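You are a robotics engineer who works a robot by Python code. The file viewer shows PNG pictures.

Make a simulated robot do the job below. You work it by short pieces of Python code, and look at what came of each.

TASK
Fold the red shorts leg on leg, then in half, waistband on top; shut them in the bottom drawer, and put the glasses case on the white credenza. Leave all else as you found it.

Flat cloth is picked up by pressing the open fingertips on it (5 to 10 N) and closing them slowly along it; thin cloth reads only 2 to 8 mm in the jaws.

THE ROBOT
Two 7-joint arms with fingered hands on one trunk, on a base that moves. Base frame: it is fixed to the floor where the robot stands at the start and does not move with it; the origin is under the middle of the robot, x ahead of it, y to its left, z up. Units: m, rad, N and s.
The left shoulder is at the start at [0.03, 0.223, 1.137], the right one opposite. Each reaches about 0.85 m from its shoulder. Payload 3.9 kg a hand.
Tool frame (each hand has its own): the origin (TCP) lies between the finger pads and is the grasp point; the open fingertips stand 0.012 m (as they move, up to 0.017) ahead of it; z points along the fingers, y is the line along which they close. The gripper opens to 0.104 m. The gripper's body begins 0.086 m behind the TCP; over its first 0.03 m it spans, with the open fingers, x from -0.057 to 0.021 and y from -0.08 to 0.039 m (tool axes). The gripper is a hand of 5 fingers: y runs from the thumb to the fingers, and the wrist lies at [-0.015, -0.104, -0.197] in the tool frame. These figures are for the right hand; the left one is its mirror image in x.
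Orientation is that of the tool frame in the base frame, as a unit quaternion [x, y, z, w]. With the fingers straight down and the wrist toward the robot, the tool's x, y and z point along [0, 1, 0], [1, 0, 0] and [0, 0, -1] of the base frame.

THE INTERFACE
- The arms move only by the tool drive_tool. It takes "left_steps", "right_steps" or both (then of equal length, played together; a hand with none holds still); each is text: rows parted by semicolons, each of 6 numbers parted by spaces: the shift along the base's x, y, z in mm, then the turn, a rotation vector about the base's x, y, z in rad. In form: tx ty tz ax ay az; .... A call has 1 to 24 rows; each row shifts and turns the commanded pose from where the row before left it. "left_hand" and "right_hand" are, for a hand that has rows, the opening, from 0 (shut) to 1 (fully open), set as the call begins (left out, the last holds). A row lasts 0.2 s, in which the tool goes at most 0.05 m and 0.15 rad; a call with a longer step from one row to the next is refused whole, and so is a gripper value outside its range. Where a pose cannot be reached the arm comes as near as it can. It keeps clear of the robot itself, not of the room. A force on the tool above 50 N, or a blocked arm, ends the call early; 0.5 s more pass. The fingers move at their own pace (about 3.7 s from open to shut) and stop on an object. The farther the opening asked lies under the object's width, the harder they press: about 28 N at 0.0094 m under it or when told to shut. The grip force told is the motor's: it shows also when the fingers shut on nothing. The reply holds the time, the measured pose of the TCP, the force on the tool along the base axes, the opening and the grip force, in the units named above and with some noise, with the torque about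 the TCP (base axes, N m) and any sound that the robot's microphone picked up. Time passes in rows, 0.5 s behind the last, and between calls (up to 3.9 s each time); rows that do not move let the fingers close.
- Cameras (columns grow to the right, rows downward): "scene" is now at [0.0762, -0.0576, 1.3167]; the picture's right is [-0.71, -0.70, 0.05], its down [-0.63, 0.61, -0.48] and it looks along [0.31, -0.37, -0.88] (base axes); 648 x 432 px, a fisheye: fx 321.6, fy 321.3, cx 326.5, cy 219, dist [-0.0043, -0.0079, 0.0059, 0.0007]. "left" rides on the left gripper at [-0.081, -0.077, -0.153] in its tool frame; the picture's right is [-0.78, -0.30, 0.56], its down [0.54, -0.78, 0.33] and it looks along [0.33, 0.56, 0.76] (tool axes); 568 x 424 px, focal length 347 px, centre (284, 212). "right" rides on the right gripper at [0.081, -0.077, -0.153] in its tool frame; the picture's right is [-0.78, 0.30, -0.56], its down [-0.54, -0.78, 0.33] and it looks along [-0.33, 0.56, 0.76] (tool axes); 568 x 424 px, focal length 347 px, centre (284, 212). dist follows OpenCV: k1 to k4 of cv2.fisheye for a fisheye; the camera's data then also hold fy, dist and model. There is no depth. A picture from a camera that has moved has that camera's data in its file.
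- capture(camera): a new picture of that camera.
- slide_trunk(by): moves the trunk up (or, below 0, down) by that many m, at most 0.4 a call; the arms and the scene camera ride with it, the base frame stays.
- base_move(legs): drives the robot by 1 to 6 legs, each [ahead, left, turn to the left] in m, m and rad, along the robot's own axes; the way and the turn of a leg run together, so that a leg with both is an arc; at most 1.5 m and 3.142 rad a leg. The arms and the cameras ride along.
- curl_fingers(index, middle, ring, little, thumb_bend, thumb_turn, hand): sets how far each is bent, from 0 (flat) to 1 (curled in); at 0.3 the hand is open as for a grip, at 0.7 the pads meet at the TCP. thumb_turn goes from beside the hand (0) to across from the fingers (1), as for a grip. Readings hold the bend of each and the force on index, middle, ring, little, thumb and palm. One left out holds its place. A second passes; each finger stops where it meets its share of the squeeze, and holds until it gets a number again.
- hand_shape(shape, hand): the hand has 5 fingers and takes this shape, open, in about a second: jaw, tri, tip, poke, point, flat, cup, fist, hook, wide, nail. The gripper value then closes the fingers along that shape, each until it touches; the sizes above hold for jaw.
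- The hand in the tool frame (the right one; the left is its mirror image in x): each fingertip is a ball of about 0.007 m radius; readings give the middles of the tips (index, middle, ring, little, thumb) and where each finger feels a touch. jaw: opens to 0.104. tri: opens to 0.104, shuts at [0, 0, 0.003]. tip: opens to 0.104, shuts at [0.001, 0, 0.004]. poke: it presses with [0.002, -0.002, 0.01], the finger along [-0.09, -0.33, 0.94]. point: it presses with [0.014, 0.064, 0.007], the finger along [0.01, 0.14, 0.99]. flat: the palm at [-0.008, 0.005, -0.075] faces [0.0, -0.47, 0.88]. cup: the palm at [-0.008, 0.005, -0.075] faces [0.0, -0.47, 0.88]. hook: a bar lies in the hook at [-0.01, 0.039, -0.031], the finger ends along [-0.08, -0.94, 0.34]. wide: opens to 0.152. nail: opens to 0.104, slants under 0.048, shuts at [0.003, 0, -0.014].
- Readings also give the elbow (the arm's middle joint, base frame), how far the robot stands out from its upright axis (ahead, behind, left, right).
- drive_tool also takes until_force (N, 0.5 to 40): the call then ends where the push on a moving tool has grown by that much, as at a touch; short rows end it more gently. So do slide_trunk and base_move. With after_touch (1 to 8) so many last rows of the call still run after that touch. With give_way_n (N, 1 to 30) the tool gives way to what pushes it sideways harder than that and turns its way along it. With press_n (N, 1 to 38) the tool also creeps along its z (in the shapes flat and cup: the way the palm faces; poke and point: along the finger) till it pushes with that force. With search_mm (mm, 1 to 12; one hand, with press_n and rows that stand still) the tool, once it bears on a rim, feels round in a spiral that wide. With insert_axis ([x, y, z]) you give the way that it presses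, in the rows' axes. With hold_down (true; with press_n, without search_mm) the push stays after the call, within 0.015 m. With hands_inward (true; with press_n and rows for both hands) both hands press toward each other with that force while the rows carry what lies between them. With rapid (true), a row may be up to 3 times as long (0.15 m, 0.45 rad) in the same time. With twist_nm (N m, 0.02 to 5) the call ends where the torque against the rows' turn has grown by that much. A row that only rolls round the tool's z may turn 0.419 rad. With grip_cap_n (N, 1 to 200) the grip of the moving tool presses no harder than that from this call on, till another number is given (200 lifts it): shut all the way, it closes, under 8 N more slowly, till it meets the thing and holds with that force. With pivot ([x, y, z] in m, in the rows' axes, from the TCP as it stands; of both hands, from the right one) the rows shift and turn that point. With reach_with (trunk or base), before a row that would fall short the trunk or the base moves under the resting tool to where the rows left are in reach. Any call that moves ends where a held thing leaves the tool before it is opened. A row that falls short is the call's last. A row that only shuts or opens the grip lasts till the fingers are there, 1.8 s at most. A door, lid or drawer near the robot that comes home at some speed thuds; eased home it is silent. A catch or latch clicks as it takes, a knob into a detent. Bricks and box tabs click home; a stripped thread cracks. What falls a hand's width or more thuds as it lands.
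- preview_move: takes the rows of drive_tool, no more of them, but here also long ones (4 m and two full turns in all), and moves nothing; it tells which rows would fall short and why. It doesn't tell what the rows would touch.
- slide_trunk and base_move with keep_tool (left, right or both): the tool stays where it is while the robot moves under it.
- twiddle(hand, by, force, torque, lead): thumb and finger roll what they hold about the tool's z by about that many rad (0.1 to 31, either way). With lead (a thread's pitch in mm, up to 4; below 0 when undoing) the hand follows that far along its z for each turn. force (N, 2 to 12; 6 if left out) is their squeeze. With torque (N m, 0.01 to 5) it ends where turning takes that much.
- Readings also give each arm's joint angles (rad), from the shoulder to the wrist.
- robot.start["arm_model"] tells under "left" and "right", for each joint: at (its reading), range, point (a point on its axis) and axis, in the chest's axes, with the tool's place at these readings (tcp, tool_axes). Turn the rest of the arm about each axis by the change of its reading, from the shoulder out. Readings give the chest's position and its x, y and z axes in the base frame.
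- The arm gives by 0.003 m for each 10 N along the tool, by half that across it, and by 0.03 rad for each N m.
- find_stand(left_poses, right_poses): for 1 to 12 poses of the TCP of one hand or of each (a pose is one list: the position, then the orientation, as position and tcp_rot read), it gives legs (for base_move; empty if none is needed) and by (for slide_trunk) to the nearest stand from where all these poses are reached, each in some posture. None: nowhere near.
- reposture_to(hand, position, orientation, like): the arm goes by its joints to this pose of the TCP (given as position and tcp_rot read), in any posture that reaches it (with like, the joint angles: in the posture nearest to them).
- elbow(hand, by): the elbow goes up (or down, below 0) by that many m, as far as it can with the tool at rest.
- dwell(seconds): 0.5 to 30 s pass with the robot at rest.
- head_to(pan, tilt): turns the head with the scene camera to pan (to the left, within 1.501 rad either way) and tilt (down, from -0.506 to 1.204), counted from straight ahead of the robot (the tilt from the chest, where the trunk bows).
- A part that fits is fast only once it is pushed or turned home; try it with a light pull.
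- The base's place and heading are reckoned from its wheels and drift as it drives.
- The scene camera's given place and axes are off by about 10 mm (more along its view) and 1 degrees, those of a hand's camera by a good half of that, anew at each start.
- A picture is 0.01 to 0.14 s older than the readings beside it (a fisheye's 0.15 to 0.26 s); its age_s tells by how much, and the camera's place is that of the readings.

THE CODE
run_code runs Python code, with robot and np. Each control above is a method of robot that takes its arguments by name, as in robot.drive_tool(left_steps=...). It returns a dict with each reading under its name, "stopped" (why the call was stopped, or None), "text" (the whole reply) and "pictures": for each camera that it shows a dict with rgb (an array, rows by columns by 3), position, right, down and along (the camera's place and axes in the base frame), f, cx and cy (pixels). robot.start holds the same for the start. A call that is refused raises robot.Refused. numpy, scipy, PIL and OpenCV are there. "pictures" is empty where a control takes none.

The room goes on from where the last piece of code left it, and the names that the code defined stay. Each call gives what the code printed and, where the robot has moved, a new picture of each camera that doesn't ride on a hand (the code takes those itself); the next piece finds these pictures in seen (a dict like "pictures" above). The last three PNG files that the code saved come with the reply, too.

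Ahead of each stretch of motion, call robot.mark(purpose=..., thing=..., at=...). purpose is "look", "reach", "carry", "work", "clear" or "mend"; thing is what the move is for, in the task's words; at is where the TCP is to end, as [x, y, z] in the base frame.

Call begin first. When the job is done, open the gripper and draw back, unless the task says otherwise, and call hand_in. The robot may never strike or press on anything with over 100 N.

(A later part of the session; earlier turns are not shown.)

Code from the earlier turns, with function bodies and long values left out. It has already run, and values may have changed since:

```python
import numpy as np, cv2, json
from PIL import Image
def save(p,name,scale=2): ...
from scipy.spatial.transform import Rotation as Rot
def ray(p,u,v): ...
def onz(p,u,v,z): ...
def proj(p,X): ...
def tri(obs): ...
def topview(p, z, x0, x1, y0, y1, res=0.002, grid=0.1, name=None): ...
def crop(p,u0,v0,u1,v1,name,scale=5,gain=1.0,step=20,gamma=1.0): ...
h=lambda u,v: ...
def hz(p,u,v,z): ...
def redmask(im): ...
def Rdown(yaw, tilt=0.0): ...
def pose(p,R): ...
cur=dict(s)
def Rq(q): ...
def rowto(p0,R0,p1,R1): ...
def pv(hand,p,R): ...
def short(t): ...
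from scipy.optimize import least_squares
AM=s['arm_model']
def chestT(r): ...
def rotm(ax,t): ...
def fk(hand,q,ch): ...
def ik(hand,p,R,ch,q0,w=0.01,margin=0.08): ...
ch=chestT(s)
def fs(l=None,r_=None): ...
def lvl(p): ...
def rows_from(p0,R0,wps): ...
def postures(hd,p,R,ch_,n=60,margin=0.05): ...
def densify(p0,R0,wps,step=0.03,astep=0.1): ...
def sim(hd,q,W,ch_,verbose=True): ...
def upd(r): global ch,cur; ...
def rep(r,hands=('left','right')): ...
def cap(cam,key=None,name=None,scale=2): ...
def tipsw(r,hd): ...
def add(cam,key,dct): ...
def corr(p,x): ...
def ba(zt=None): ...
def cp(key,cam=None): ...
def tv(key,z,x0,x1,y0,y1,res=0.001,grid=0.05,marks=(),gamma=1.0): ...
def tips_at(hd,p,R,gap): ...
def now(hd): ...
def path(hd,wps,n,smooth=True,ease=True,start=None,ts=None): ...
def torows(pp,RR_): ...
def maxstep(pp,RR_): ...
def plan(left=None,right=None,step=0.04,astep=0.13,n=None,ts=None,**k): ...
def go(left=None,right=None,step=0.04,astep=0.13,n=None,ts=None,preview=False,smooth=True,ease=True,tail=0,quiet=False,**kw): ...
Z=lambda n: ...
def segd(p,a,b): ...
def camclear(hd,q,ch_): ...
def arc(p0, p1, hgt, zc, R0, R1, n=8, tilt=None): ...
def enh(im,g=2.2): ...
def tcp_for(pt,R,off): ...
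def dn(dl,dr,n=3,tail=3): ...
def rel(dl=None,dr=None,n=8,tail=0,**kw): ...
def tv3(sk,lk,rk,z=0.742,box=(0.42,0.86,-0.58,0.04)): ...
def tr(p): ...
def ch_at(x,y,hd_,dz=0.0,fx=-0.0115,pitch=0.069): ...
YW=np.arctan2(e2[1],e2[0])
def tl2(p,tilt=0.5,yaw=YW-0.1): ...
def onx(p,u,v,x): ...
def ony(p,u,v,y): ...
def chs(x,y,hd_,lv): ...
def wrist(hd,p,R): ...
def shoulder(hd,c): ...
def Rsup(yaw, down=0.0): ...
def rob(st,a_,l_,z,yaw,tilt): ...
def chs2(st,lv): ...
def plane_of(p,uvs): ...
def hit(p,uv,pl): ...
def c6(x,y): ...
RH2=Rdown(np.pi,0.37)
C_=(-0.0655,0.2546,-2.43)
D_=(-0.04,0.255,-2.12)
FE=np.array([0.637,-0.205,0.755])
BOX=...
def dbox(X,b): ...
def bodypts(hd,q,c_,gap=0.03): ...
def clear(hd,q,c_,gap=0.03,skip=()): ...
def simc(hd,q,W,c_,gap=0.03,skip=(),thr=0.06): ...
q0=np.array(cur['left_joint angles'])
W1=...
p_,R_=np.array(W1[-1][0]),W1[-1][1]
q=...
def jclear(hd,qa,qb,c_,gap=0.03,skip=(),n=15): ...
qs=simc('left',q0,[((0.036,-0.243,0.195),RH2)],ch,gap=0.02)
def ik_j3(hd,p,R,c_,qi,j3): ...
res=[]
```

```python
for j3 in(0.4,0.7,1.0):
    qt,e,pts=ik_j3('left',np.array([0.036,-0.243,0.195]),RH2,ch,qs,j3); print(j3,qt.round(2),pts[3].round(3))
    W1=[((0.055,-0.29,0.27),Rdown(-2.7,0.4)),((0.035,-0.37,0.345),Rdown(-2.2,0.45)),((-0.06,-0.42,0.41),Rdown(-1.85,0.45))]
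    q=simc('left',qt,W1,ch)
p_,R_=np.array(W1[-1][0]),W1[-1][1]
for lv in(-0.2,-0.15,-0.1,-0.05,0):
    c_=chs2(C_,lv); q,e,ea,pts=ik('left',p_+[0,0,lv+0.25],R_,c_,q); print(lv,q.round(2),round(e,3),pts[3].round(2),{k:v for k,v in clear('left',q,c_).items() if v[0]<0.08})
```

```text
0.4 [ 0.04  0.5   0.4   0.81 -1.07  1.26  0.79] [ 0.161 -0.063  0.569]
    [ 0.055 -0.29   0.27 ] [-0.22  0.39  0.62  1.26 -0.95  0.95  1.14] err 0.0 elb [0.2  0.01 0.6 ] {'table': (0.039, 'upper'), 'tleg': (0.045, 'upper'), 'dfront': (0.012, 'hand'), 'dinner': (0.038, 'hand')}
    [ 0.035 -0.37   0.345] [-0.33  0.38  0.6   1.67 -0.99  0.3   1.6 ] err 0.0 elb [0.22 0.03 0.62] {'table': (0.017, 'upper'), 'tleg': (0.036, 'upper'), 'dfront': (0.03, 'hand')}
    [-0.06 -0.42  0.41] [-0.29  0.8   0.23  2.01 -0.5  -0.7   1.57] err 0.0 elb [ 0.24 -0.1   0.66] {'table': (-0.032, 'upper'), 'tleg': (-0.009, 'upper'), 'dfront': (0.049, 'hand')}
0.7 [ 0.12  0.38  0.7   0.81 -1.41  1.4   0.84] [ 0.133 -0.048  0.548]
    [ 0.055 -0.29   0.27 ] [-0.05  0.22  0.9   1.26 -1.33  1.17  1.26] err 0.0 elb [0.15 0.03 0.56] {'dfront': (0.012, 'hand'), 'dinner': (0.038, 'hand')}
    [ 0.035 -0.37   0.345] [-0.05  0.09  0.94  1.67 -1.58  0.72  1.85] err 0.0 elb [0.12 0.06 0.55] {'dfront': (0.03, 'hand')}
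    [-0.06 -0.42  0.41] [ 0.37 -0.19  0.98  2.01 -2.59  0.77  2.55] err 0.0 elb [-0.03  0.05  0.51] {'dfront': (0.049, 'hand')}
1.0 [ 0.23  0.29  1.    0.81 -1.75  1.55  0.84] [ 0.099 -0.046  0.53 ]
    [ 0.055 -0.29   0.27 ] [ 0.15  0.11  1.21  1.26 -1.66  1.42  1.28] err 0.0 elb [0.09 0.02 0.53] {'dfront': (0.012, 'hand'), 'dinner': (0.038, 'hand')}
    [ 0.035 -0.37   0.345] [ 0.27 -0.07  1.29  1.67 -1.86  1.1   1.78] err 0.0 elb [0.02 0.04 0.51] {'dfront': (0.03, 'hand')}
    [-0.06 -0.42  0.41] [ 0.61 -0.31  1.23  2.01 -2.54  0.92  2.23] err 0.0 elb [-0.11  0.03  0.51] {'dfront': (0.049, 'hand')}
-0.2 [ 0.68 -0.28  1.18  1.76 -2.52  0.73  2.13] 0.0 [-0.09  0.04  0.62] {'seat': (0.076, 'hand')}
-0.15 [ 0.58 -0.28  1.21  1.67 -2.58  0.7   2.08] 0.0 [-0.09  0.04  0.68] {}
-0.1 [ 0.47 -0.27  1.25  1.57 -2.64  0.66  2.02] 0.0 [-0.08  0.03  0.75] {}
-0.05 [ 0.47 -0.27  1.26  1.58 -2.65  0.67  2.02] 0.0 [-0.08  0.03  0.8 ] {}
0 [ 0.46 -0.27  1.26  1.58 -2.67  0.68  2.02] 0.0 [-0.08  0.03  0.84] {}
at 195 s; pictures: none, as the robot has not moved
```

```python
res=[]
for tp in [(0.07,-0.27,0.35),(0.09,-0.30,0.35),(0.11,-0.3,0.36),(0.09,-0.34,0.36)]:
  for yw,tl in[(-np.pi,0.37),(-2.8,0.37),(-2.5,0.37),(-2.8,0.1)]:
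    for j3 in(0.8,1.1):
        qb,e,pts=ik_j3('left',np.array(tp),Rdown(yw,tl),ch,np.array([0.0,0.1,j3,1.5,-1.3,1.0,1.2]),j3)
        if e>0.002: continue
        w=jclear('left',qs,qb,ch,n=10,gap=0.02)
        res.append((min(w['dfront'][0]+0.025,w['table'][0],w['tleg'][0],w['seat'][0],w['back'][0]),tp,yw,tl,qb.round(2),pts[3].round(2),{k:v for k,v in w.items() if v[0]<0.06}))
res.sort(key=lambda t:-t[0])
for x in res[:10]: print(x)
print(clear('left',qs,ch,gap=0.02))
```

```text
(0.018, (0.09, -0.34, 0.36), -3.141592653589793, 0.37, array([-0.14,  0.65,  0.8 ,  1.14, -1.15,  1.47,  1.22]), array([ 0.21, -0.08,  0.62]), {'table': (0.018, 'upper'), 'tleg': (0.027, 'upper'), 'dfront': (0.005, 'hand'), 'dinner': (0.033, 'hand')})
(0.015000000000000001, (0.07, -0.27, 0.35), -2.5, 0.37, array([-0.43,  0.2 ,  0.8 ,  1.7 , -1.13,  0.79,  1.5 ]), array([0.21, 0.09, 0.63]), {'table': (0.027, 'upper'), 'tleg': (0.038, 'upper'), 'dfront': (-0.01, 'hand'), 'dinner': (0.01, 'hand')})
(0.015000000000000001, (0.09, -0.3, 0.35), -3.141592653589793, 0.37, array([ 0.03,  0.4 ,  1.1 ,  1.25, -1.54,  1.72,  1.26]), array([ 0.16, -0.04,  0.57]), {'table': (0.049, 'upper'), 'dfront': (-0.01, 'hand'), 'dinner': (0.021, 'hand')})
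(0.015000000000000001, (0.09, -0.3, 0.35), -2.8, 0.37, array([-0.09,  0.26,  1.1 ,  1.43, -1.44,  1.41,  1.45]), array([0.16, 0.02, 0.57]), {'table': (0.049, 'upper'), 'tleg': (0.053, 'fore'), 'dfront': (-0.01, 'hand'), 'dinner': (0.016, 'hand')})
(0.015000000000000001, (0.11, -0.3, 0.36), -3.141592653589793, 0.37, array([-0.03,  0.44,  1.1 ,  1.22, -1.48,  1.72,  1.24]), array([ 0.18, -0.04,  0.58]), {'table': (0.047, 'upper'), 'tleg': (0.054, 'fore'), 'dfront': (-0.01, 'hand'), 'dinner': (0.024, 'hand')})
(0.015000000000000001, (0.11, -0.3, 0.36), -2.8, 0.37, array([-0.15,  0.3 ,  1.1 ,  1.4 , -1.37,  1.41,  1.43]), array([0.18, 0.02, 0.58]), {'table': (0.047, 'upper'), 'tleg': (0.036, 'fore'), 'dfront': (-0.01, 'hand'), 'dinner': (0.019, 'hand')})
(0.015000000000000001, (0.09, -0.34, 0.36), -3.141592653589793, 0.37, array([ 0.11,  0.5 ,  1.1 ,  1.14, -1.58,  1.75,  1.27]), array([ 0.16, -0.08,  0.57]), {'table': (0.049, 'upper'), 'dfront': (-0.01, 'hand'), 'dinner': (0.024, 'hand')})
(0.015000000000000001, (0.09, -0.34, 0.36), -2.8, 0.37, array([-0.03,  0.35,  1.1 ,  1.36, -1.46,  1.42,  1.48]), array([ 0.17, -0.01,  0.57]), {'table': (0.049, 'upper'), 'tleg': (0.059, 'upper'), 'dfront': (-0.01, 'hand'), 'dinner': (0.018, 'hand')})
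(0.014000000000000002, (0.07, -0.27, 0.35), -3.141592653589793, 0.37, array([-0.01,  0.29,  1.1 ,  1.4 , -1.55,  1.7 ,  1.3 ]), array([ 0.15, -0.  ,  0.56]), {'table': (0.05, 'upper'), 'dfront': (-0.011, 'hand'), 'dinner': (0.018, 'hand')})
(0.014000000000000002, (0.11, -0.3, 0.36), -2.5, 0.37, array([-0.2 ,  0.15,  1.1 ,  1.57, -1.37,  1.14,  1.59]), array([0.17, 0.07, 0.58]), {'table': (0.048, 'upper'), 'tleg': (0.039, 'fore'), 'dfront': (-0.011, 'hand'), 'dinner': (0.012, 'hand')})
{'table': (0.045, 'upper'), 'tleg': (0.059, 'upper'), 'cab': (0.336, 'upper'), 'h1': (0.367, 'upper'), 'h2': (0.384, 'hand'), 'dfront': (0.013, 'hand'), 'dinner': (0.036, 'hand'), 'dnear': (0.148, 'hand'), 'dfar': (0.136, 'hand'), 'seat': (0.25, 'hand'), 'back': (0.262, 'hand'), 'cred': (0.373, 'upper')}
at 195 s; pictures: none, as the robot has not moved
```

```python
robot.mark(purpose='clear',thing='bottom drawer handle',at=[0.03,-0.34,0.37])
rows=['0 0 0 0 0 0']*3+['0.3 0 1 0 0 0','0.5 0 3 0 0 0','1.5 0 7 0 0 0','2.5 0 11 0 0 0','3 0 12 0 0 0']
r=upd(robot.drive_tool(left_steps='; '.join(rows),left_hand=0.2)); rep(r,['left'])
if not r['stopped']:
    r=upd(robot.elbow(hand='left',by=-0.055)); rep(r,['left'])
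    q=np.array(cur['left_joint angles'])
    W1=[((0.055,-0.28,0.27),Rdown(-2.8,0.4)),((0.03,-0.35,0.37),Rdown(-2.45,0.45))]
    q=simc('left',q,W1,ch)
```

```text
t 197.8 stopped None {"left joints allow a turn about the tool's z of": [3.491, -5.76], 'stops so far': '2, the hardest at 69 N'}
left p [0.0381, -0.2404, 0.1946] q [-0.695, 0.696, 0.128, -0.13] F [-0.1, 0.2, 0.1] gap 0.0201 grip 0.0 ff [0.1, 0.0, 0.0, 0.0, 0.1, 0.0]
     j [0.0, 0.705, -0.096, 0.803, -0.492, 1.105, 0.611] elbow [0.184, -0.102, 0.603]
base [-0.0656, 0.2546, -2.43] chest [-0.1538, 0.1793, 0.8491] trunk [-0.003, 0.389] out [0.37, 0.47, 0.63, 0.37]
t 199.3 stopped None {'stops so far': '2, the hardest at 69 N'}
left p [0.0378, -0.2404, 0.1949] q [0.695, -0.695, -0.129, 0.131] F [-0.1, 0.2, 0.2] gap 0.0201 grip 0.0 ff [0.0, 0.0, 0.0, 0.0, 0.0, 0.0]
     j [0.105, 0.4, 0.661, 0.801, -1.363, 1.384, 0.829] elbow [0.136, -0.048, 0.552]
base [-0.0655, 0.2546, -2.43] chest [-0.1539, 0.1793, 0.8491] trunk [-0.003, 0.389] out [0.37, 0.47, 0.62, 0.37]
    [ 0.055 -0.28   0.27 ] [-0.09  0.28  0.84  1.23 -1.28  1.21  1.2 ] err 0.0 elb [0.16 0.02 0.57] {'dfront': (0.016, 'hand'), 'dinner': (0.042, 'hand')}
    [ 0.03 -0.35  0.37] [-0.15  0.21  0.91  1.67 -1.39  0.88  1.73] err 0.0 elb [0.16 0.05 0.57] {'dfront': (0.029, 'hand')}
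at 199 s; pictures: scene
```

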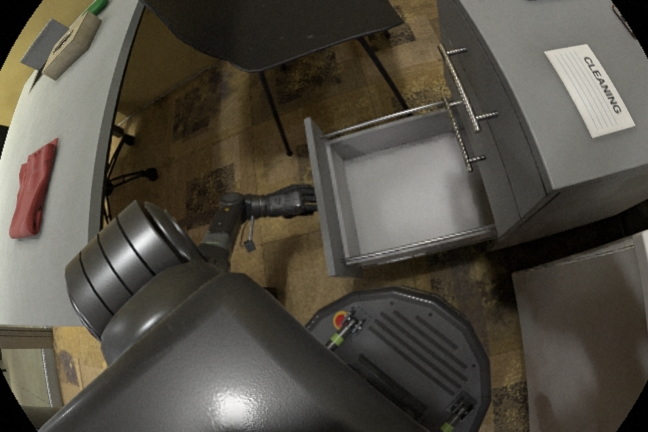

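```python
def showp(hd,p,R,c_,n=40):
    last=None
    for o in postures(hd,p,R,c_,n=n):
        if last is None or np.abs(o[1]-last).max()>0.35:
            print('   ',o[1].round(2),'elb',o[2].round(2),'m',round(o[3],2),{k:v for k,v in clear(hd,o[1],c_).items() if v[0]<0.05}); last=o[1]
print('pinch'); showp('left',FE,Rdown(YW,0.25),chs2(D_,0))
print('pinch -0.1'); showp('left',FE,Rdown(YW,0.25),chs2(D_,-0.1))
print('lifted'); showp('left',(0.45,-0.33,1.03),Rdown(YW,0.2),chs2(D_,0))
print('over drawer'); showp('left',(-0.19,-0.36,0.62),Rdown(-1.57,0.0),chs2(D_,0))
print('touch'); showp('left',(-0.2,-0.37,0.33),Rdown(-1.57,0.0),chs2(D_,-0.25))
print('laid'); showp('left',(-0.2,-0.16,0.09),Rdown(-1.57,-0.35),chs2(D_,-0.25))
```

```text
)}
    [2.65 1.66 1.58 0.71 1.68 1.25 0.98] elb [ 0.43 -0.03  1.09] m 0.32 {'table': (0.01, 'hand')}
    [-0.74  1.47 -1.24  0.71 -1.53 -1.22 -2.17] elb [ 0.43 -0.03  1.1 ] m 0.41 {'table': (0.01, 'hand')}
    [-0.84  1.47 -1.11  0.71  1.59  1.21  0.97] elb [ 0.43 -0.03  1.1 ] m 0.31 {'table': (0.01, 'hand')}
    [ 2.27  1.67  2.06  0.71 -1.56 -1.21 -2.17] elb [ 0.43 -0.03  1.1 ] m 0.5 {'table': (0.01, 'hand')}
    [-1.1   1.45 -0.75  0.71  1.48  1.17  0.98] elb [ 0.44 -0.02  1.1 ] m 0.05 {'table': (0.01, 'hand')}
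    [2.   1.7  2.45 0.71 1.46 1.16 0.98] elb [ 0.44 -0.02  1.1 ] m 0.12 {'table': (0.01, 'hand')}
pinch -0.1
    [ 2.92  2.28 -1.19  0.94  0.92 -1.62 -1.26] elb [0.39 0.03 0.86] m 0.05 {'table': (0.01, 'hand')}
    [ 2.84  2.3  -1.25  0.94 -2.12  1.58  1.91] elb [0.4  0.05 0.86] m 0.12 {'table': (0.01, 'hand')}
    [-0.38  0.83  1.84  0.94  1.13 -1.52 -1.2 ] elb [0.4  0.06 0.86] m 0.48 {'table': (0.01, 'hand')}
    [ 0.17  0.99  2.19  0.94 -2.81  1.79  1.64] elb [ 0.38 -0.04  0.88] m 0.05 {'table': (0.01, 'hand')}
    [-0.59  0.8   1.68  0.94  1.44 -1.37 -1.16] elb [0.42 0.1  0.88] m 0.56 {'table': (0.01, 'hand')}
    [ 2.32  2.35 -1.63  0.94 -1.38  1.19  1.98] elb [0.44 0.12 0.91] m 0.22 {'table': (0.01, 'hand')}
    [-0.92  0.8   1.44  0.94 -1.24  1.12  1.96] elb [0.44 0.13 0.93] m 0.23 {'table': (0.01, 'hand')}
    [-1.06  0.82  1.34  0.94  2.14 -1.03 -1.24] elb [0.45 0.14 0.96] m 0.09 {'table': (0.01, 'hand')}
    [-1.06  0.82  1.34  0.94 -1.    1.03  1.91] elb [0.45 0.14 0.96] m 0.09 {'table': (0.01, 'hand')}
    [0.75 1.23 2.4  0.94 2.67 1.77 1.26] elb [ 0.38 -0.1   0.96] m 0.17 {'table': (0.01, 'hand')}
    [-1.1   0.83  1.31  0.94 -0.94  1.    1.89] elb [0.45 0.14 0.96] m 0.05 {'table': (0.01, 'hand')}
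    [-1.1   0.83  1.31  0.94  2.21 -1.   -1.26] elb [0.45 0.14 0.96] m 0.05 {'table': (0.01, 'hand')}
    [0.82 1.25 2.4  0.94 2.6  1.75 1.23] elb [ 0.38 -0.1   0.97] m 0.17 {'table': (0.01, 'hand')}
    [ 1.75  2.25 -2.03  0.94 -0.4   0.87  1.68] elb [0.46 0.13 1.02] m 0.32 {'table': (0.01, 'hand')}
    [1.56 1.41 2.15 0.94 2.12 1.58 1.06] elb [ 0.39 -0.09  1.03] m 0.42 {'table': (0.01, 'hand')}
    [ 1.62  2.2  -2.11  0.94 -0.14  0.84  1.55] elb [0.46 0.12 1.04] m 0.36 {'table': (0.01, 'hand')}
    [2.19 1.45 1.72 0.94 1.93 1.49 1.01] elb [ 0.4  -0.08  1.05] m 0.52 {'table': (0.01, 'hand')}
    [-0.83  1.69 -1.51  0.94  1.9   1.47  1.01] elb [ 0.41 -0.08  1.06] m 0.32 {'table': (0.01, 'hand')}
    [ 2.45  1.45  1.53  0.94 -1.27 -1.45 -2.14] elb [ 0.41 -0.07  1.06] m 0.52 {'table': (0.01, 'hand')}
    [2.68 1.44 1.36 0.94 1.81 1.42 1.  ] elb [ 0.41 -0.07  1.07] m 0.29 {'table': (0.01, 'hand')}
    [ 1.39  2.11 -2.24  0.94 -2.81 -0.86 -1.81] elb [0.46 0.09 1.08] m 0.05 {'table': (0.01, 'hand')}
    [ 0.17  1.74 -2.19  0.94  1.61  1.31  0.98] elb [ 0.42 -0.05  1.08] m 0.37 {'table': (0.01, 'hand')}
    [ 1.13  2.   -2.35  0.94 -2.36 -0.95 -2.01] elb [0.45 0.05 1.1 ] m 0.21 {'table': (0.01, 'hand')}
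lifted
    [ 0.27  0.94  1.29  1.6   0.76 -1.89 -0.51] elb [ 0.35 -0.07  0.96] m 0.12 {}
    [ 0.43  0.91  1.27  1.6  -2.51  1.96  2.55] elb [ 0.33 -0.09  0.96] m 0.05 {}
    [ 0.43  0.91  1.27  1.6   0.64 -1.96 -0.6 ] elb [ 0.33 -0.09  0.96] m 0.05 {}
    [ 2.92  2.14 -1.74  1.59  1.08 -1.65 -0.32] elb [ 0.4  -0.    0.98] m 0.05 {}
    [-0.26  1.01  1.41  1.59  1.1  -1.63 -0.31] elb [0.41 0.   0.99] m 0.38 {}
    [-1.04  1.03  1.65  1.59  1.48 -1.21 -0.19] elb [0.46 0.08 1.07] m 0.11 {}
    [ 2.09  2.11 -1.49  1.59  1.48 -1.21 -0.19] elb [0.46 0.08 1.07] m 0.45 {}
    [-1.05  1.03  1.65  1.6  -1.66  1.2   2.95] elb [0.46 0.08 1.07] m 0.05 {}
    [ 1.92  2.12 -1.44  1.59  1.57 -1.1  -0.19] elb [0.46 0.09 1.1 ] m 0.44 {}
    [ 1.58  0.66  1.35  1.6  -0.64 -1.96 -1.56] elb [ 0.19 -0.21  1.13] m 0.05 {}
    [ 1.53  2.16 -1.34  1.59  1.8  -0.88 -0.22] elb [0.47 0.11 1.16] m 0.4 {}
    [ 1.83  0.62  1.41  1.6  -0.89 -1.81 -1.72] elb [ 0.19 -0.21  1.19] m 0.2 {}
    [ 1.35  2.19 -1.3   1.59  1.93 -0.77 -0.26] elb [0.46 0.11 1.19] m 0.38 {}
    [ 1.86  0.62  1.42  1.6  -0.92 -1.78 -1.75] elb [ 0.18 -0.21  1.2 ] m 0.23 {}
    [ 1.24  2.21 -1.28  1.59  2.03 -0.7  -0.3 ] elb [0.46 0.11 1.21] m 0.36 {}
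    [ 1.13  2.23 -1.27  1.6  -1.    0.64  2.78] elb [0.45 0.11 1.23] m 0.22 {}
    [ 1.11  2.23 -1.27  1.59  2.17 -0.63 -0.38] elb [0.45 0.11 1.24] m 0.33 {}
    [ 1.04  2.25 -1.26  1.6  -0.89  0.59  2.72] elb [0.45 0.1  1.25] m 0.29 {}
    [ 2.16  0.59  1.51  1.6  -1.18 -1.55 -1.88] elb [ 0.19 -0.18  1.27] m 0.46 {}
    [ 0.82  2.29 -1.25  1.6  -0.53  0.48  2.47] elb [0.43 0.09 1.29] m 0.27 {}
    [2.41 0.59 1.59 1.59 1.77 1.33 1.2 ] elb [ 0.21 -0.15  1.32] m 0.55 {}
    [ 0.64  2.33 -1.25  1.6  -0.14  0.43  2.18] elb [0.41 0.08 1.32] m 0.23 {}
    [ 0.4   2.39 -1.27  1.6  -2.72 -0.46 -1.4 ] elb [0.38 0.05 1.35] m 0.15 {}
    [2.64 0.6  1.66 1.59 1.59 1.13 1.17] elb [ 0.24 -0.11  1.35] m 0.33 {}
    [ 0.38  2.39 -1.27  1.6   0.46  0.47  1.71] elb [0.37 0.04 1.35] m 0.17 {}
    [ 0.31  2.41 -1.28  1.6  -2.52 -0.5  -1.55] elb [0.36 0.03 1.36] m 0.16 {}
over drawer
    [ 0.6  -0.14 -0.    0.94 -0.57 -0.98  0.8 ] elb [ 0.   -0.02  0.87] m 0.26 {}
    [ 0.6  -0.19  0.09  0.94  2.51  0.95 -2.4 ] elb [-0.01 -0.01  0.87] m 0.21 {}
    [ 0.6  -0.2   0.11  0.94 -0.65 -0.94  0.74] elb [-0.01 -0.01  0.87] m 0.21 {}
    [ 0.66  0.11 -0.54  0.94 -0.2  -1.08  1.09] elb [ 0.06 -0.07  0.88] m 0.51 {}
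    [ 0.78  0.23 -0.91  0.94  0.05 -1.09  1.3 ] elb [ 0.07 -0.1   0.9 ] m 0.63 {}
    [ 0.99  0.32 -1.43  0.94  0.38 -1.04  1.57] elb [ 0.08 -0.15  0.95] m 0.72 {}
    [ 1.    0.32 -1.45  0.94 -2.76  1.04 -1.57] elb [ 0.08 -0.15  0.95] m 0.11 {}
    [ 1.2   0.3  -1.93  0.94 -2.47  0.93 -1.35] elb [ 0.05 -0.17  1.  ] m 0.39 {}
    [ 1.34  0.22 -2.29  0.94  0.89 -0.81  1.95] elb [ 0.03 -0.18  1.03] m 0.28 {}
    [ 1.38  0.18 -2.4   0.94 -2.18  0.77 -1.14] elb [ 0.01 -0.17  1.04] m 0.16 {}
touch
    [ 1.16 -0.03 -0.21  1.53  2.69  1.23 -2.33] elb [ 0.02 -0.05  0.51] m 0.18 {}
    [ 1.15 -0.07 -0.16  1.53 -0.48 -1.21  0.77] elb [ 0.01 -0.04  0.51] m 0.33 {}
    [ 1.21  0.13 -0.4   1.53  2.81  1.3  -2.15] elb [ 0.06 -0.08  0.51] m 0.05 {}
    [ 1.15 -0.35  0.15  1.53 -0.66 -1.05  0.49] elb [-0.06  0.01  0.53] m 0.05 {}
    [ 1.38  0.38 -0.78  1.53 -0.09 -1.37  1.31] elb [ 0.1  -0.16  0.55] m 0.64 {}
    [ 1.6   0.52 -1.15  1.53  0.11 -1.37  1.58] elb [ 0.11 -0.22  0.59] m 0.64 {}
    [ 1.92  0.57 -1.63  1.53 -2.81  1.3  -1.27] elb [ 0.09 -0.27  0.65] m 0.05 {}
    [ 2.1   0.54 -1.89  1.53  0.44 -1.24  2.04] elb [ 0.07 -0.29  0.69] m 0.67 {}
    [ 2.24  0.48 -2.12  1.53 -2.6   1.17 -0.96] elb [ 0.04 -0.3   0.72] m 0.26 {}
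laid
    [ 1.08 -0.12 -0.37  0.81  2.68  0.8  -1.92] elb [ 0.01 -0.    0.51] m 0.18 {'dnear': (0.021, 'hand')}
    [ 1.16  0.   -0.73  0.81 -0.24 -0.85  1.43] elb [ 0.03 -0.04  0.51] m 0.4 {'dnear': (0.021, 'hand')}
    [ 1.06 -0.18 -0.22  0.81 -0.55 -0.77  1.14] elb [-0.    0.01  0.51] m 0.22 {'dnear': (0.021, 'hand')}
    [ 1.19  0.04 -0.85  0.81 -0.16 -0.86  1.5 ] elb [ 0.03 -0.06  0.51] m 0.44 {'dnear': (0.021, 'hand')}
    [ 1.05 -0.25 -0.05  0.81  2.49  0.72 -2.09] elb [-0.02  0.02  0.51] m 0.15 {'dnear': (0.021, 'hand')}
    [ 1.26  0.09 -1.07  0.81 -0.03 -0.87  1.62] elb [ 0.03 -0.08  0.52] m 0.49 {'dnear': (0.021, 'hand')}
    [ 1.06 -0.35  0.19  0.81  2.35  0.65 -2.22] elb [-0.04  0.03  0.52] m 0.05 {'dnear': (0.021, 'hand')}
    [ 1.36  0.13 -1.33  0.81  0.12 -0.87  1.76] elb [ 0.03 -0.11  0.52] m 0.53 {'dnear': (0.021, 'hand')}
    [ 1.5   0.13 -1.69  0.81 -2.81  0.83 -1.18] elb [ 0.01 -0.14  0.54] m 0.05 {'dnear': (0.021, 'hand')}
    [ 1.6   0.11 -1.96  0.81  0.49 -0.79  2.1 ] elb [-0.01 -0.15  0.55] m 0.51 {'dnear': (0.021, 'hand')}
    [ 1.63  0.09 -2.04  0.81 -2.61  0.77 -1.  ] elb [-0.01 -0.16  0.56] m 0.25 {'dnear': (0.021, 'hand')}
    [ 1.66  0.07 -2.14  0.81  0.59 -0.75  2.2 ] elb [-0.02 -0.16  0.56] m 0.42 {'dnear': (0.021, 'hand')}
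    [ 1.67  0.07 -2.16  0.81 -2.54  0.74 -0.93] elb [-0.02 -0.16  0.57] m 0.32 {'dnear': (0.021, 'hand')}
at 199 s; pictures: none, as the robot has not moved
```

```python
qA=q.copy()
for tp,yw,tl in[((-0.04,-0.43,0.55),-1.9,0.45),((-0.05,-0.43,0.60),-2.0,0.45)]:
  for j3 in(0.3,0.55):
    qB,e,pts=ik_j3('left',np.array(tp),Rdown(yw,tl),ch,np.array([0.0,0.3,j3,2.1,-0.2,-0.75,0.77]),j3)
    print(tp,qB.round(2),pts[3].round(2),{k:v for k,v in jclear('left',qA,qB,ch).items() if v[0]<0.07})
    qq=qB
    for lv in(-0.2,-0.15,-0.1,-0.05,0):
        c_=chs2(C_,lv); qq,e,ea,pts=ik('left',np.array(tp)+[0,0,lv+0.25],Rdown(yw,tl),c_,qq); print('    ',lv,qq.round(2),round(e,3),pts[3].round(2),{k:v for k,v in clear('left',qq,c_).items() if v[0]<0.08})
```

```text
(-0.04, -0.43, 0.55) [-0.39  0.67  0.77  2.29  0.24 -0.76  0.83] [ 0.25 -0.05  0.67] {'table': (-0.03, 'upper'), 'tleg': (-0.008, 'upper'), 'back': (0.053, 'hand')}
     -0.2 [-0.14  0.67  0.53  2.12  0.11 -0.72  0.83] 0.0 [ 0.25 -0.05  0.73] {'table': (-0.06, 'upper'), 'tleg': (0.001, 'upper')}
     -0.15 [-0.2   0.68  0.44  2.03  0.1  -0.76  0.78] 0.0 [ 0.25 -0.05  0.76] {'table': (-0.026, 'upper'), 'tleg': (0.023, 'upper')}
     -0.1 [-0.26  0.68  0.35  1.94  0.09 -0.79  0.74] 0.0 [ 0.25 -0.05  0.8 ] {'table': (0.013, 'upper'), 'tleg': (0.056, 'upper')}
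     -0.05 [-0.26  0.68  0.35  1.94  0.1  -0.8   0.73] 0.0 [ 0.25 -0.05  0.85] {'table': (0.059, 'upper')}
     0 [-0.26  0.69  0.35  1.94  0.11 -0.81  0.73] 0.0 [ 0.25 -0.05  0.9 ] {}
(-0.04, -0.43, 0.55) [-0.39  0.67  0.78  2.29  0.26 -0.76  0.81] [ 0.25 -0.05  0.66] {'table': (-0.03, 'upper'), 'tleg': (-0.008, 'upper'), 'back': (0.051, 'hand')}
     -0.2 [-0.14  0.66  0.54  2.12  0.11 -0.72  0.81] 0.0 [ 0.25 -0.05  0.73] {'table': (-0.06, 'upper'), 'tleg': (0.001, 'upper')}
     -0.15 [-0.19  0.67  0.44  2.03  0.11 -0.76  0.77] 0.0 [ 0.25 -0.05  0.76] {'table': (-0.028, 'upper'), 'tleg': (0.022, 'upper')}
     -0.1 [-0.25  0.67  0.36  1.94  0.1  -0.79  0.72] 0.0 [ 0.24 -0.05  0.8 ] {'table': (0.01, 'upper'), 'tleg': (0.055, 'upper')}
     -0.05 [-0.26  0.67  0.35  1.94  0.11 -0.8   0.72] 0.0 [ 0.25 -0.05  0.85] {'table': (0.057, 'upper')}
     0 [-0.26  0.68  0.35  1.94  0.11 -0.82  0.71] 0.0 [ 0.25 -0.05  0.89] {}
(-0.05, -0.43, 0.6) [-0.17  0.58  0.92  2.34  0.62 -0.94  0.37] [ 0.22 -0.06  0.62] {'table': (0.018, 'upper'), 'tleg': (0.025, 'upper'), 'back': (0.024, 'hand')}
     -0.2 [-0.01  0.57  0.7   2.19  0.47 -0.85  0.37] 0.0 [ 0.22 -0.04  0.7 ] {'table': (-0.039, 'upper'), 'tleg': (0.021, 'upper')}
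     -0.15 [-0.06  0.56  0.61  2.11  0.42 -0.9   0.33] 0.0 [ 0.21 -0.05  0.73] {'table': (-0.033, 'upper'), 'tleg': (0.033, 'upper')}
     -0.1 [-0.12  0.55  0.52  2.01  0.37 -0.93  0.28] 0.0 [ 0.21 -0.04  0.77] {'table': (-0.005, 'upper'), 'tleg': (0.059, 'upper')}
     -0.05 [-0.12  0.55  0.52  2.01  0.37 -0.94  0.28] 0.0 [ 0.21 -0.05  0.82] {'table': (0.036, 'upper')}
     0 [-0.12  0.56  0.52  2.01  0.37 -0.96  0.28] 0.0 [ 0.21 -0.05  0.87] {}
(-0.05, -0.43, 0.6) [-0.17  0.58  0.93  2.34  0.64 -0.94  0.37] [ 0.22 -0.06  0.62] {'table': (0.018, 'upper'), 'tleg': (0.025, 'upper'), 'back': (0.023, 'hand')}
     -0.2 [-0.    0.56  0.7   2.19  0.47 -0.85  0.36] 0.0 [ 0.22 -0.04  0.7 ] {'table': (-0.037, 'upper'), 'tleg': (0.023, 'upper')}
     -0.15 [-0.06  0.56  0.61  2.11  0.42 -0.9   0.32] 0.0 [ 0.21 -0.05  0.73] {'table': (-0.032, 'upper'), 'tleg': (0.034, 'upper')}
     -0.1 [-0.12  0.54  0.53  2.01  0.37 -0.93  0.27] 0.0 [ 0.2  -0.04  0.77] {'table': (-0.005, 'upper'), 'tleg': (0.06, 'upper')}
     -0.05 [-0.12  0.55  0.52  2.01  0.37 -0.94  0.27] 0.0 [ 0.2  -0.05  0.82] {'table': (0.035, 'upper')}
     0 [-0.12  0.55  0.52  2.01  0.37 -0.96  0.27] 0.0 [ 0.2  -0.05  0.86] {'table': (0.079, 'upper')}
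at 199 s; pictures: none, as the robot has not moved
```

```python
def ik_e(hd,p,R,c_,qi,eb,w=0.5):
    rg=np.array(AM[hd]['range']); lo=rg[:,0]+0.08; hi=rg[:,1]-0.08
    qi=np.clip(qi,lo+1e-3,hi-1e-3)
    def f(q):
        P_,Rt,pts=fk(hd,q,c_); return np.r_[(P_-p)*30,Rot.from_matrix(Rt@R.T).as_rotvec()*6,w*(pts[3]-eb),0.002*(q-qi)]
    r=least_squares(f,qi,bounds=(lo,hi),max_nfev=200); P_,Rt,pts=fk(hd,r.x,c_)
    return r.x,np.linalg.norm(P_-p)+0.1*np.linalg.norm(Rot.from_matrix(Rt@R.T).as_rotvec()),pts
for tp,yw,tl in[((-0.07,-0.43,0.52),-1.8,0.5),((-0.08,-0.43,0.57),-1.7,0.55)]:
  for eb in[(0.09,-0.03,0.53)]:
    qB,e,pts=ik_e('left',np.array(tp),Rdown(yw,tl),ch,np.array([0.2,0.1,0.5,2.2,-0.3,-0.9,0.7]),np.array(eb))
    print(tp,e,qB.round(2),pts[3].round(2),{k:v for k,v in jclear('left',qA,qB,ch).items() if v[0]<0.07})
    qq=qB
    for lv in(-0.2,-0.15,-0.1,-0.05,0):
        c_=chs2(C_,lv); qq,e,ea,pts=ik('left',np.array(tp)+[0,0,lv+0.25],Rdown(yw,tl),c_,qq); print('    ',lv,qq.round(2),round(e,3),pts[3].round(2),{k:v for k,v in clear('left',qq,c_).items() if v[0]<0.08})
```

```text
(-0.07, -0.43, 0.52) 1.7410040228258768e-05 [ 0.12  0.18  0.7   2.27  0.19 -0.89  0.25] [0.1  0.01 0.53] {'seat': (0.064, 'hand'), 'back': (0.057, 'hand')}
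     -0.2 [ 0.25  0.13  0.6   2.06  0.07 -0.74  0.23] 0.0 [0.09 0.02 0.62] {}
     -0.15 [ 0.16  0.12  0.58  1.97  0.02 -0.75  0.18] 0.0 [0.09 0.02 0.67] {}
     -0.1 [ 0.06  0.1   0.56  1.86 -0.03 -0.74  0.14] 0.0 [0.08 0.03 0.72] {}
     -0.05 [ 0.06  0.1   0.56  1.87 -0.03 -0.76  0.13] 0.0 [0.08 0.03 0.77] {}
     0 [ 0.06  0.1   0.56  1.87 -0.03 -0.77  0.13] 0.0 [0.08 0.03 0.81] {}
(-0.08, -0.43, 0.57) 5.679160450212635e-06 [ 0.18  0.24  0.64  2.39 -0.01 -1.07  0.42] [ 0.09 -0.02  0.53] {'seat': (0.067, 'hand'), 'back': (0.066, 'hand')}
     -0.2 [ 0.29  0.17  0.53  2.19 -0.15 -0.9   0.44] 0.0 [0.09 0.01 0.62] {}
     -0.15 [ 0.19  0.15  0.49  2.08 -0.2  -0.9   0.4 ] 0.0 [0.08 0.01 0.67] {}
     -0.1 [ 0.09  0.12  0.47  1.97 -0.25 -0.87  0.37] 0.0 [0.08 0.01 0.72] {}
     -0.05 [ 0.09  0.13  0.47  1.97 -0.25 -0.89  0.36] 0.0 [0.08 0.01 0.77] {}
     0 [ 0.09  0.13  0.47  1.97 -0.25 -0.9   0.35] 0.0 [0.08 0.01 0.81] {}
at 199 s; pictures: none, as the robot has not moved
```

```python
robot.mark(purpose='reach',thing='folded red shorts',at=[0.637,-0.205,0.755])
r=go(W1,step=0.035)
qA=np.array(cur['left_joint angles'])
w=jclear('left',qA,qB,ch); print({k:v for k,v in w.items() if v[0]<0.07})
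if not r['stopped'] and min(v[0] for v in w.values())>0.02:
    ps=pose((-0.08,-0.43,0.57),Rdown(-1.7,0.55))
    r=upd(robot.reposture_to(hand='left',position=ps[:3],orientation=ps[3:],like=[float(x) for x in qB])); rep(r,['left'])
    if not r['stopped'] and cur['left_elbow'][0]<0.13:
        r=upd(robot.slide_trunk(by=0.25)); rep(r)
cap('scene','s41','s41.png')
```

```text
t 202.0 stopped None {"left joints allow a turn about the tool's z of": [4.189, -0.873], 'stops so far': '2, the hardest at 69 N'}
left p [0.0296, -0.3498, 0.37] q [0.882, -0.416, -0.096, 0.202] F [-0.3, 0.3, 0.1] gap 0.0201 grip 0.0 ff [0.0, 0.0, 0.1, 0.0, 0.1, 0.1]
     j [-0.157, 0.215, 0.908, 1.662, -1.375, 0.874, 1.724] elbow [0.165, 0.047, 0.576]
base [-0.0655, 0.2546, -2.43] chest [-0.1541, 0.1793, 0.8485] trunk [-0.003, 0.389] out [0.37, 0.47, 0.59, 0.37]
{'seat': (0.065, 'hand'), 'back': (0.066, 'hand')}
t 205.2 stopped None {'stops so far': '2, the hardest at 69 N'}
left p [-0.0804, -0.4297, 0.5703] q [0.96, -0.062, -0.017, 0.273] F [-0.4, -0.1, -0.3] gap 0.0201 grip 0.1 ff [0.0, 0.1, 0.0, 0.1, 0.0, 0.0]
     j [-0.024, 0.51, 0.548, 2.386, -0.096, -1.077, 0.833] elbow [0.175, -0.054, 0.582]
base [-0.0655, 0.2546, -2.43] chest [-0.1541, 0.1794, 0.8495] trunk [-0.003, 0.389] out [0.49, 0.47, 0.56, 0.37]
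at 205 s; pictures: scene, s41.png
```

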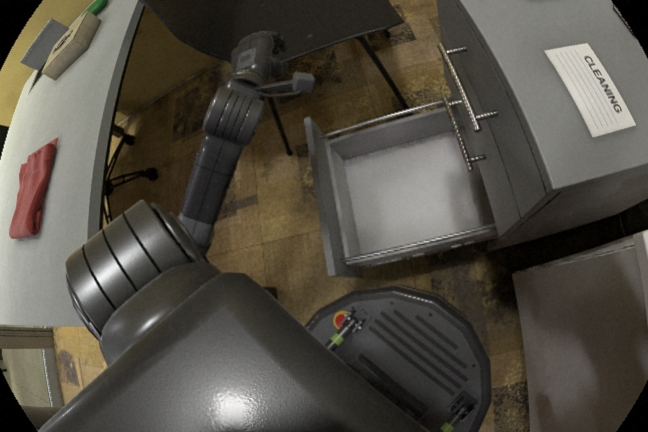

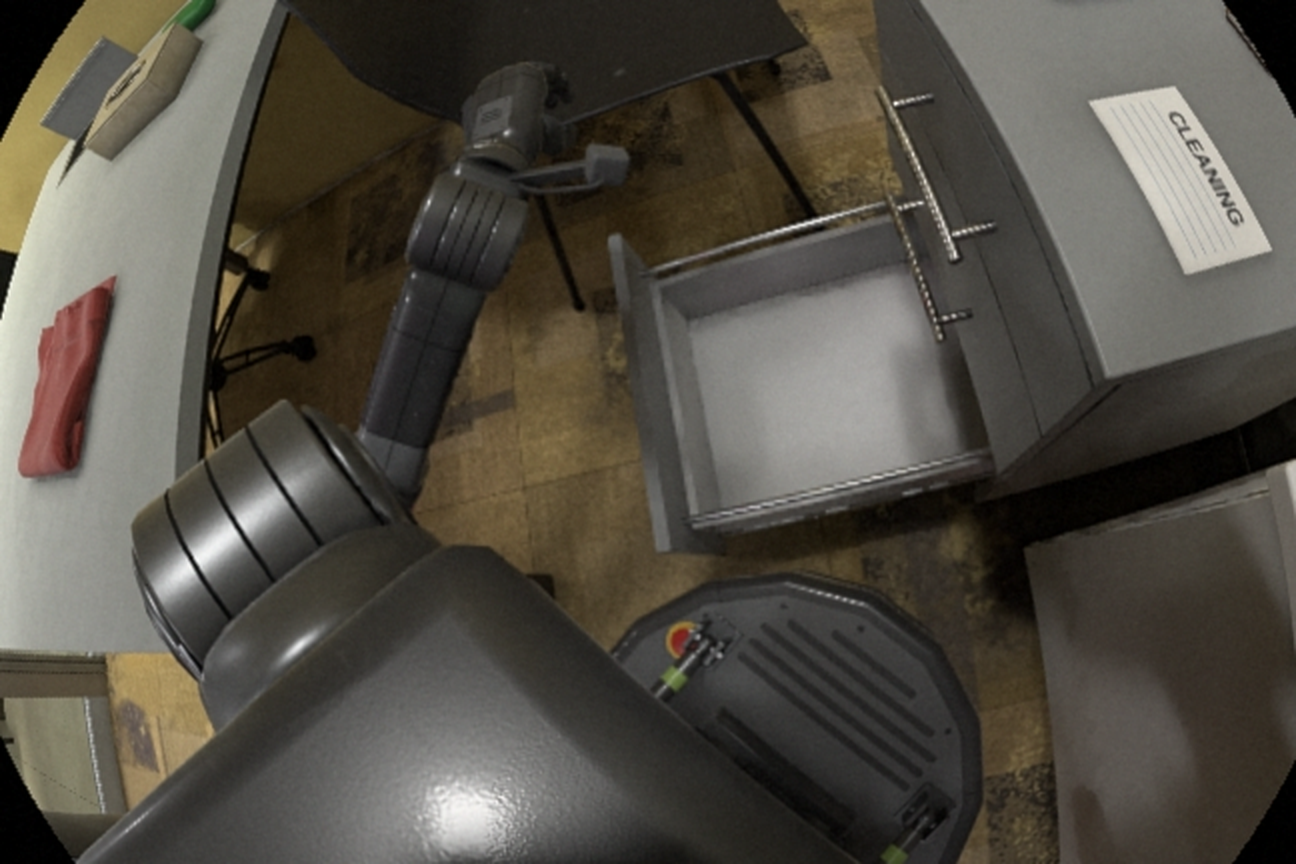

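```python
r=upd(robot.elbow(hand='left',by=-0.048)); rep(r,['left'])
if not r['stopped'] and cur['left_elbow'][0]<0.145:
    r=upd(robot.slide_trunk(by=0.25)); rep(r)
cap('scene','s41','s41.png')
```

```text
t 206.4 stopped None {'stops so far': '2, the hardest at 69 N'}
left p [-0.0802, -0.4302, 0.5696] q [0.96, -0.061, -0.017, 0.273] F [-0.6, 0.0, -0.3] gap 0.0201 grip 0.1 ff [0.0, 0.1, 0.0, 0.1, 0.0, 0.0]
     j [0.138, 0.283, 0.623, 2.382, -0.023, -1.058, 0.499] elbow [0.109, -0.023, 0.535]
base [-0.0655, 0.2546, -2.43] chest [-0.1543, 0.1793, 0.8491] trunk [-0.003, 0.389] out [0.49, 0.47, 0.56, 0.37]
t 210.1 stopped None {'stops so far': '2, the hardest at 69 N'}
left p [-0.0802, -0.4294, 0.8194] q [0.961, -0.061, -0.019, 0.27] F [-0.5, 0.3, -0.2] gap 0.0201 grip 0.1 ff [0.0, 0.1, 0.1, 0.0, 0.0, 0.1]
     j [0.124, 0.065, 0.536, 1.974, -0.223, -0.883, 0.244] elbow [0.05, 0.02, 0.811]
right p [-0.3497, 0.4125, 0.6083] q [0.907, -0.417, -0.023, 0.047] F [0.4, -0.2, -0.2] gap 0.0307 grip 0.0 ff [0.0, 0.0, 0.0, 0.1, 0.0, 0.0]
     j [-1.065, 0.304, 0.127, 2.07, 0.15, -0.202, 0.178] elbow [-0.091, 0.66, 0.986]
base [-0.0655, 0.2546, -2.43] chest [-0.0571, 0.2627, 1.1378] trunk [-0.253, 0.139] out [0.49, 0.39, 0.56, 0.38]
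at 210 s; pictures: scene, s41.png
```

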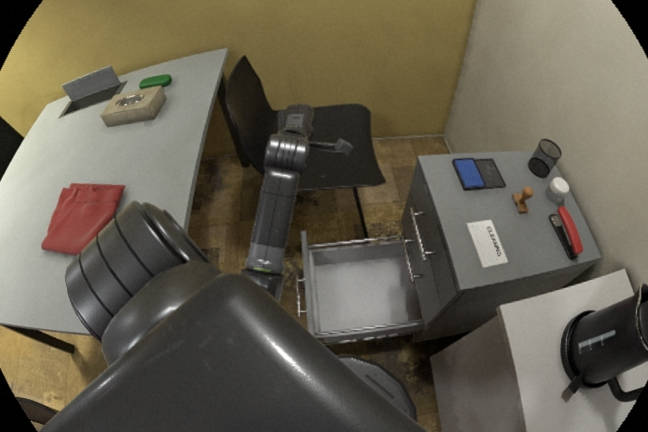

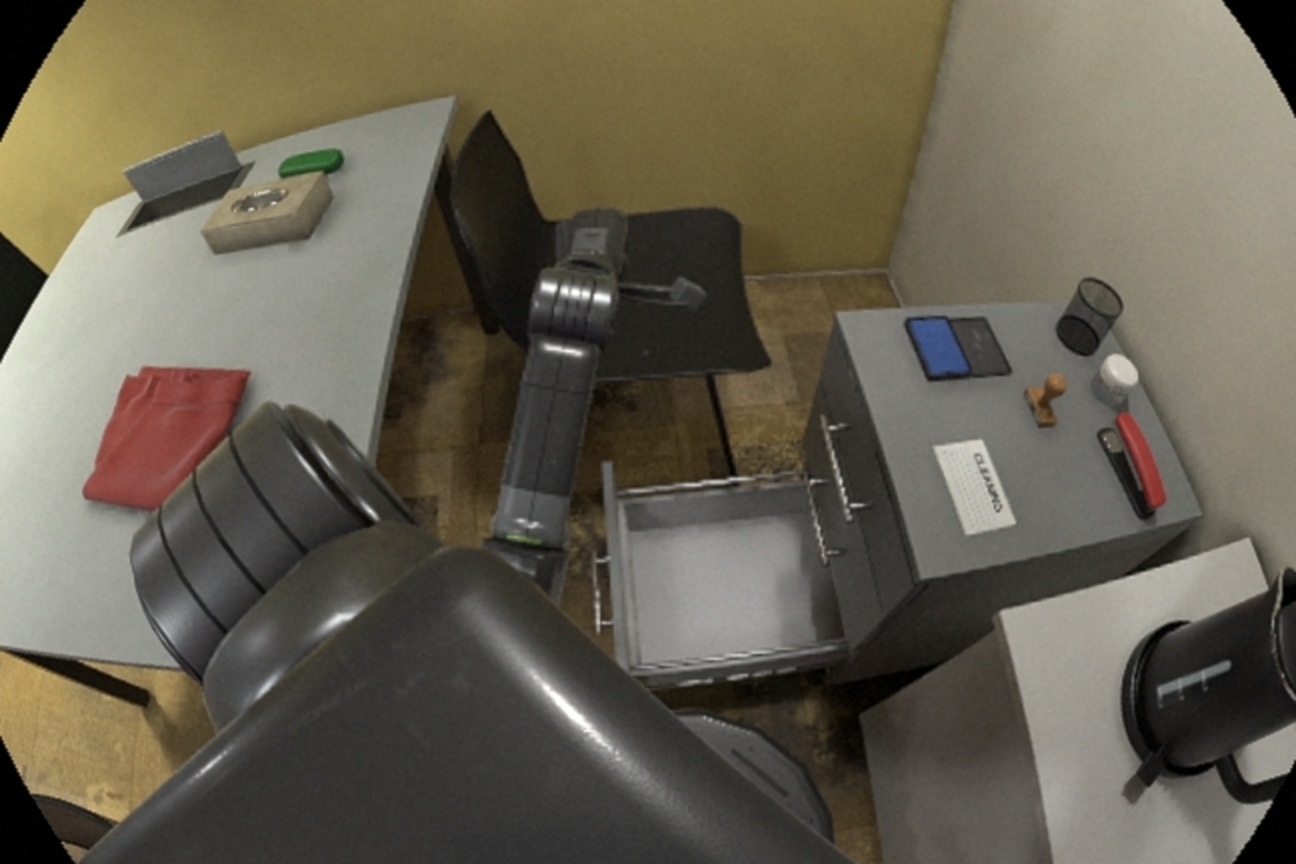

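```python
r=upd(robot.base_move(legs=[[-0.017,0.019,0.31]])); rep(r)
cap('scene','s42','s42.png')
Image.fromarray(np.hstack([tv('s41',0.755,0.35,0.9,-0.6,-0.05),tv('s42',0.755,0.35,0.9,-0.6,-0.05)])).save('t.png')
q=np.array(cur['left_joint angles'])
W2=[((0.3,-0.33,0.88),Rdown(-1.55,0.4)),((0.55,-0.22,0.87),Rdown(YW,0.3)),(FE+[0,0,0.07],Rdown(YW,0.25)),(FE,Rdown(YW,0.25))]
simc('left',q,W2,ch); go(W2,preview=True)
```

```text
t 211.7 stopped None {'stops so far': '2, the hardest at 69 N'}
left p [0.1563, -0.3997, 0.8199] q [0.958, 0.09, 0.023, 0.27] F [-0.4, 0.2, -0.3] gap 0.0201 grip 0.0 ff [0.0, 0.0, 0.0, 0.1, 0.1, 0.1]
     j [0.124, 0.065, 0.536, 1.976, -0.222, -0.883, 0.246] elbow [0.142, 0.067, 0.811]
right p [-0.3606, 0.3179, 0.6083] q [0.961, -0.27, -0.015, 0.05] F [0.5, -0.1, 0.0] gap 0.0307 grip 0.0 ff [0.1, 0.0, 0.0, 0.0, 0.1, 0.0]
     j [-1.065, 0.305, 0.129, 2.068, 0.152, -0.201, 0.18] elbow [-0.191, 0.633, 0.986]
base [-0.0418, 0.2549, -2.119] chest [-0.0354, 0.2656, 1.1379] trunk [-0.253, 0.138] out [0.49, 0.39, 0.56, 0.38]
    [ 0.3  -0.33  0.88] [-0.22  0.43  0.96  2.13  0.58 -1.17  0.02] err 0.0 elb [0.3  0.09 0.85] {'table': (0.051, 'upper')}
    [ 0.55 -0.22  0.87] [-0.57  0.61  1.58  1.44  1.4  -1.32 -0.84] err 0.0 elb [0.39 0.14 0.93] {}
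    [ 0.637 -0.205  0.825] [-0.6   0.8   1.64  0.9   1.45 -1.33 -1.19] err 0.0 elb [0.42 0.1  0.97] {}
    [ 0.637 -0.205  0.755] [-0.49  0.81  1.57  0.7   1.44 -1.26 -1.39] err 0.0 elb [0.41 0.08 0.96] {'table': (0.01, 'hand')}
21 rows: ['every row is in reach']
at 212 s; pictures: scene, s42.png, t.png
```

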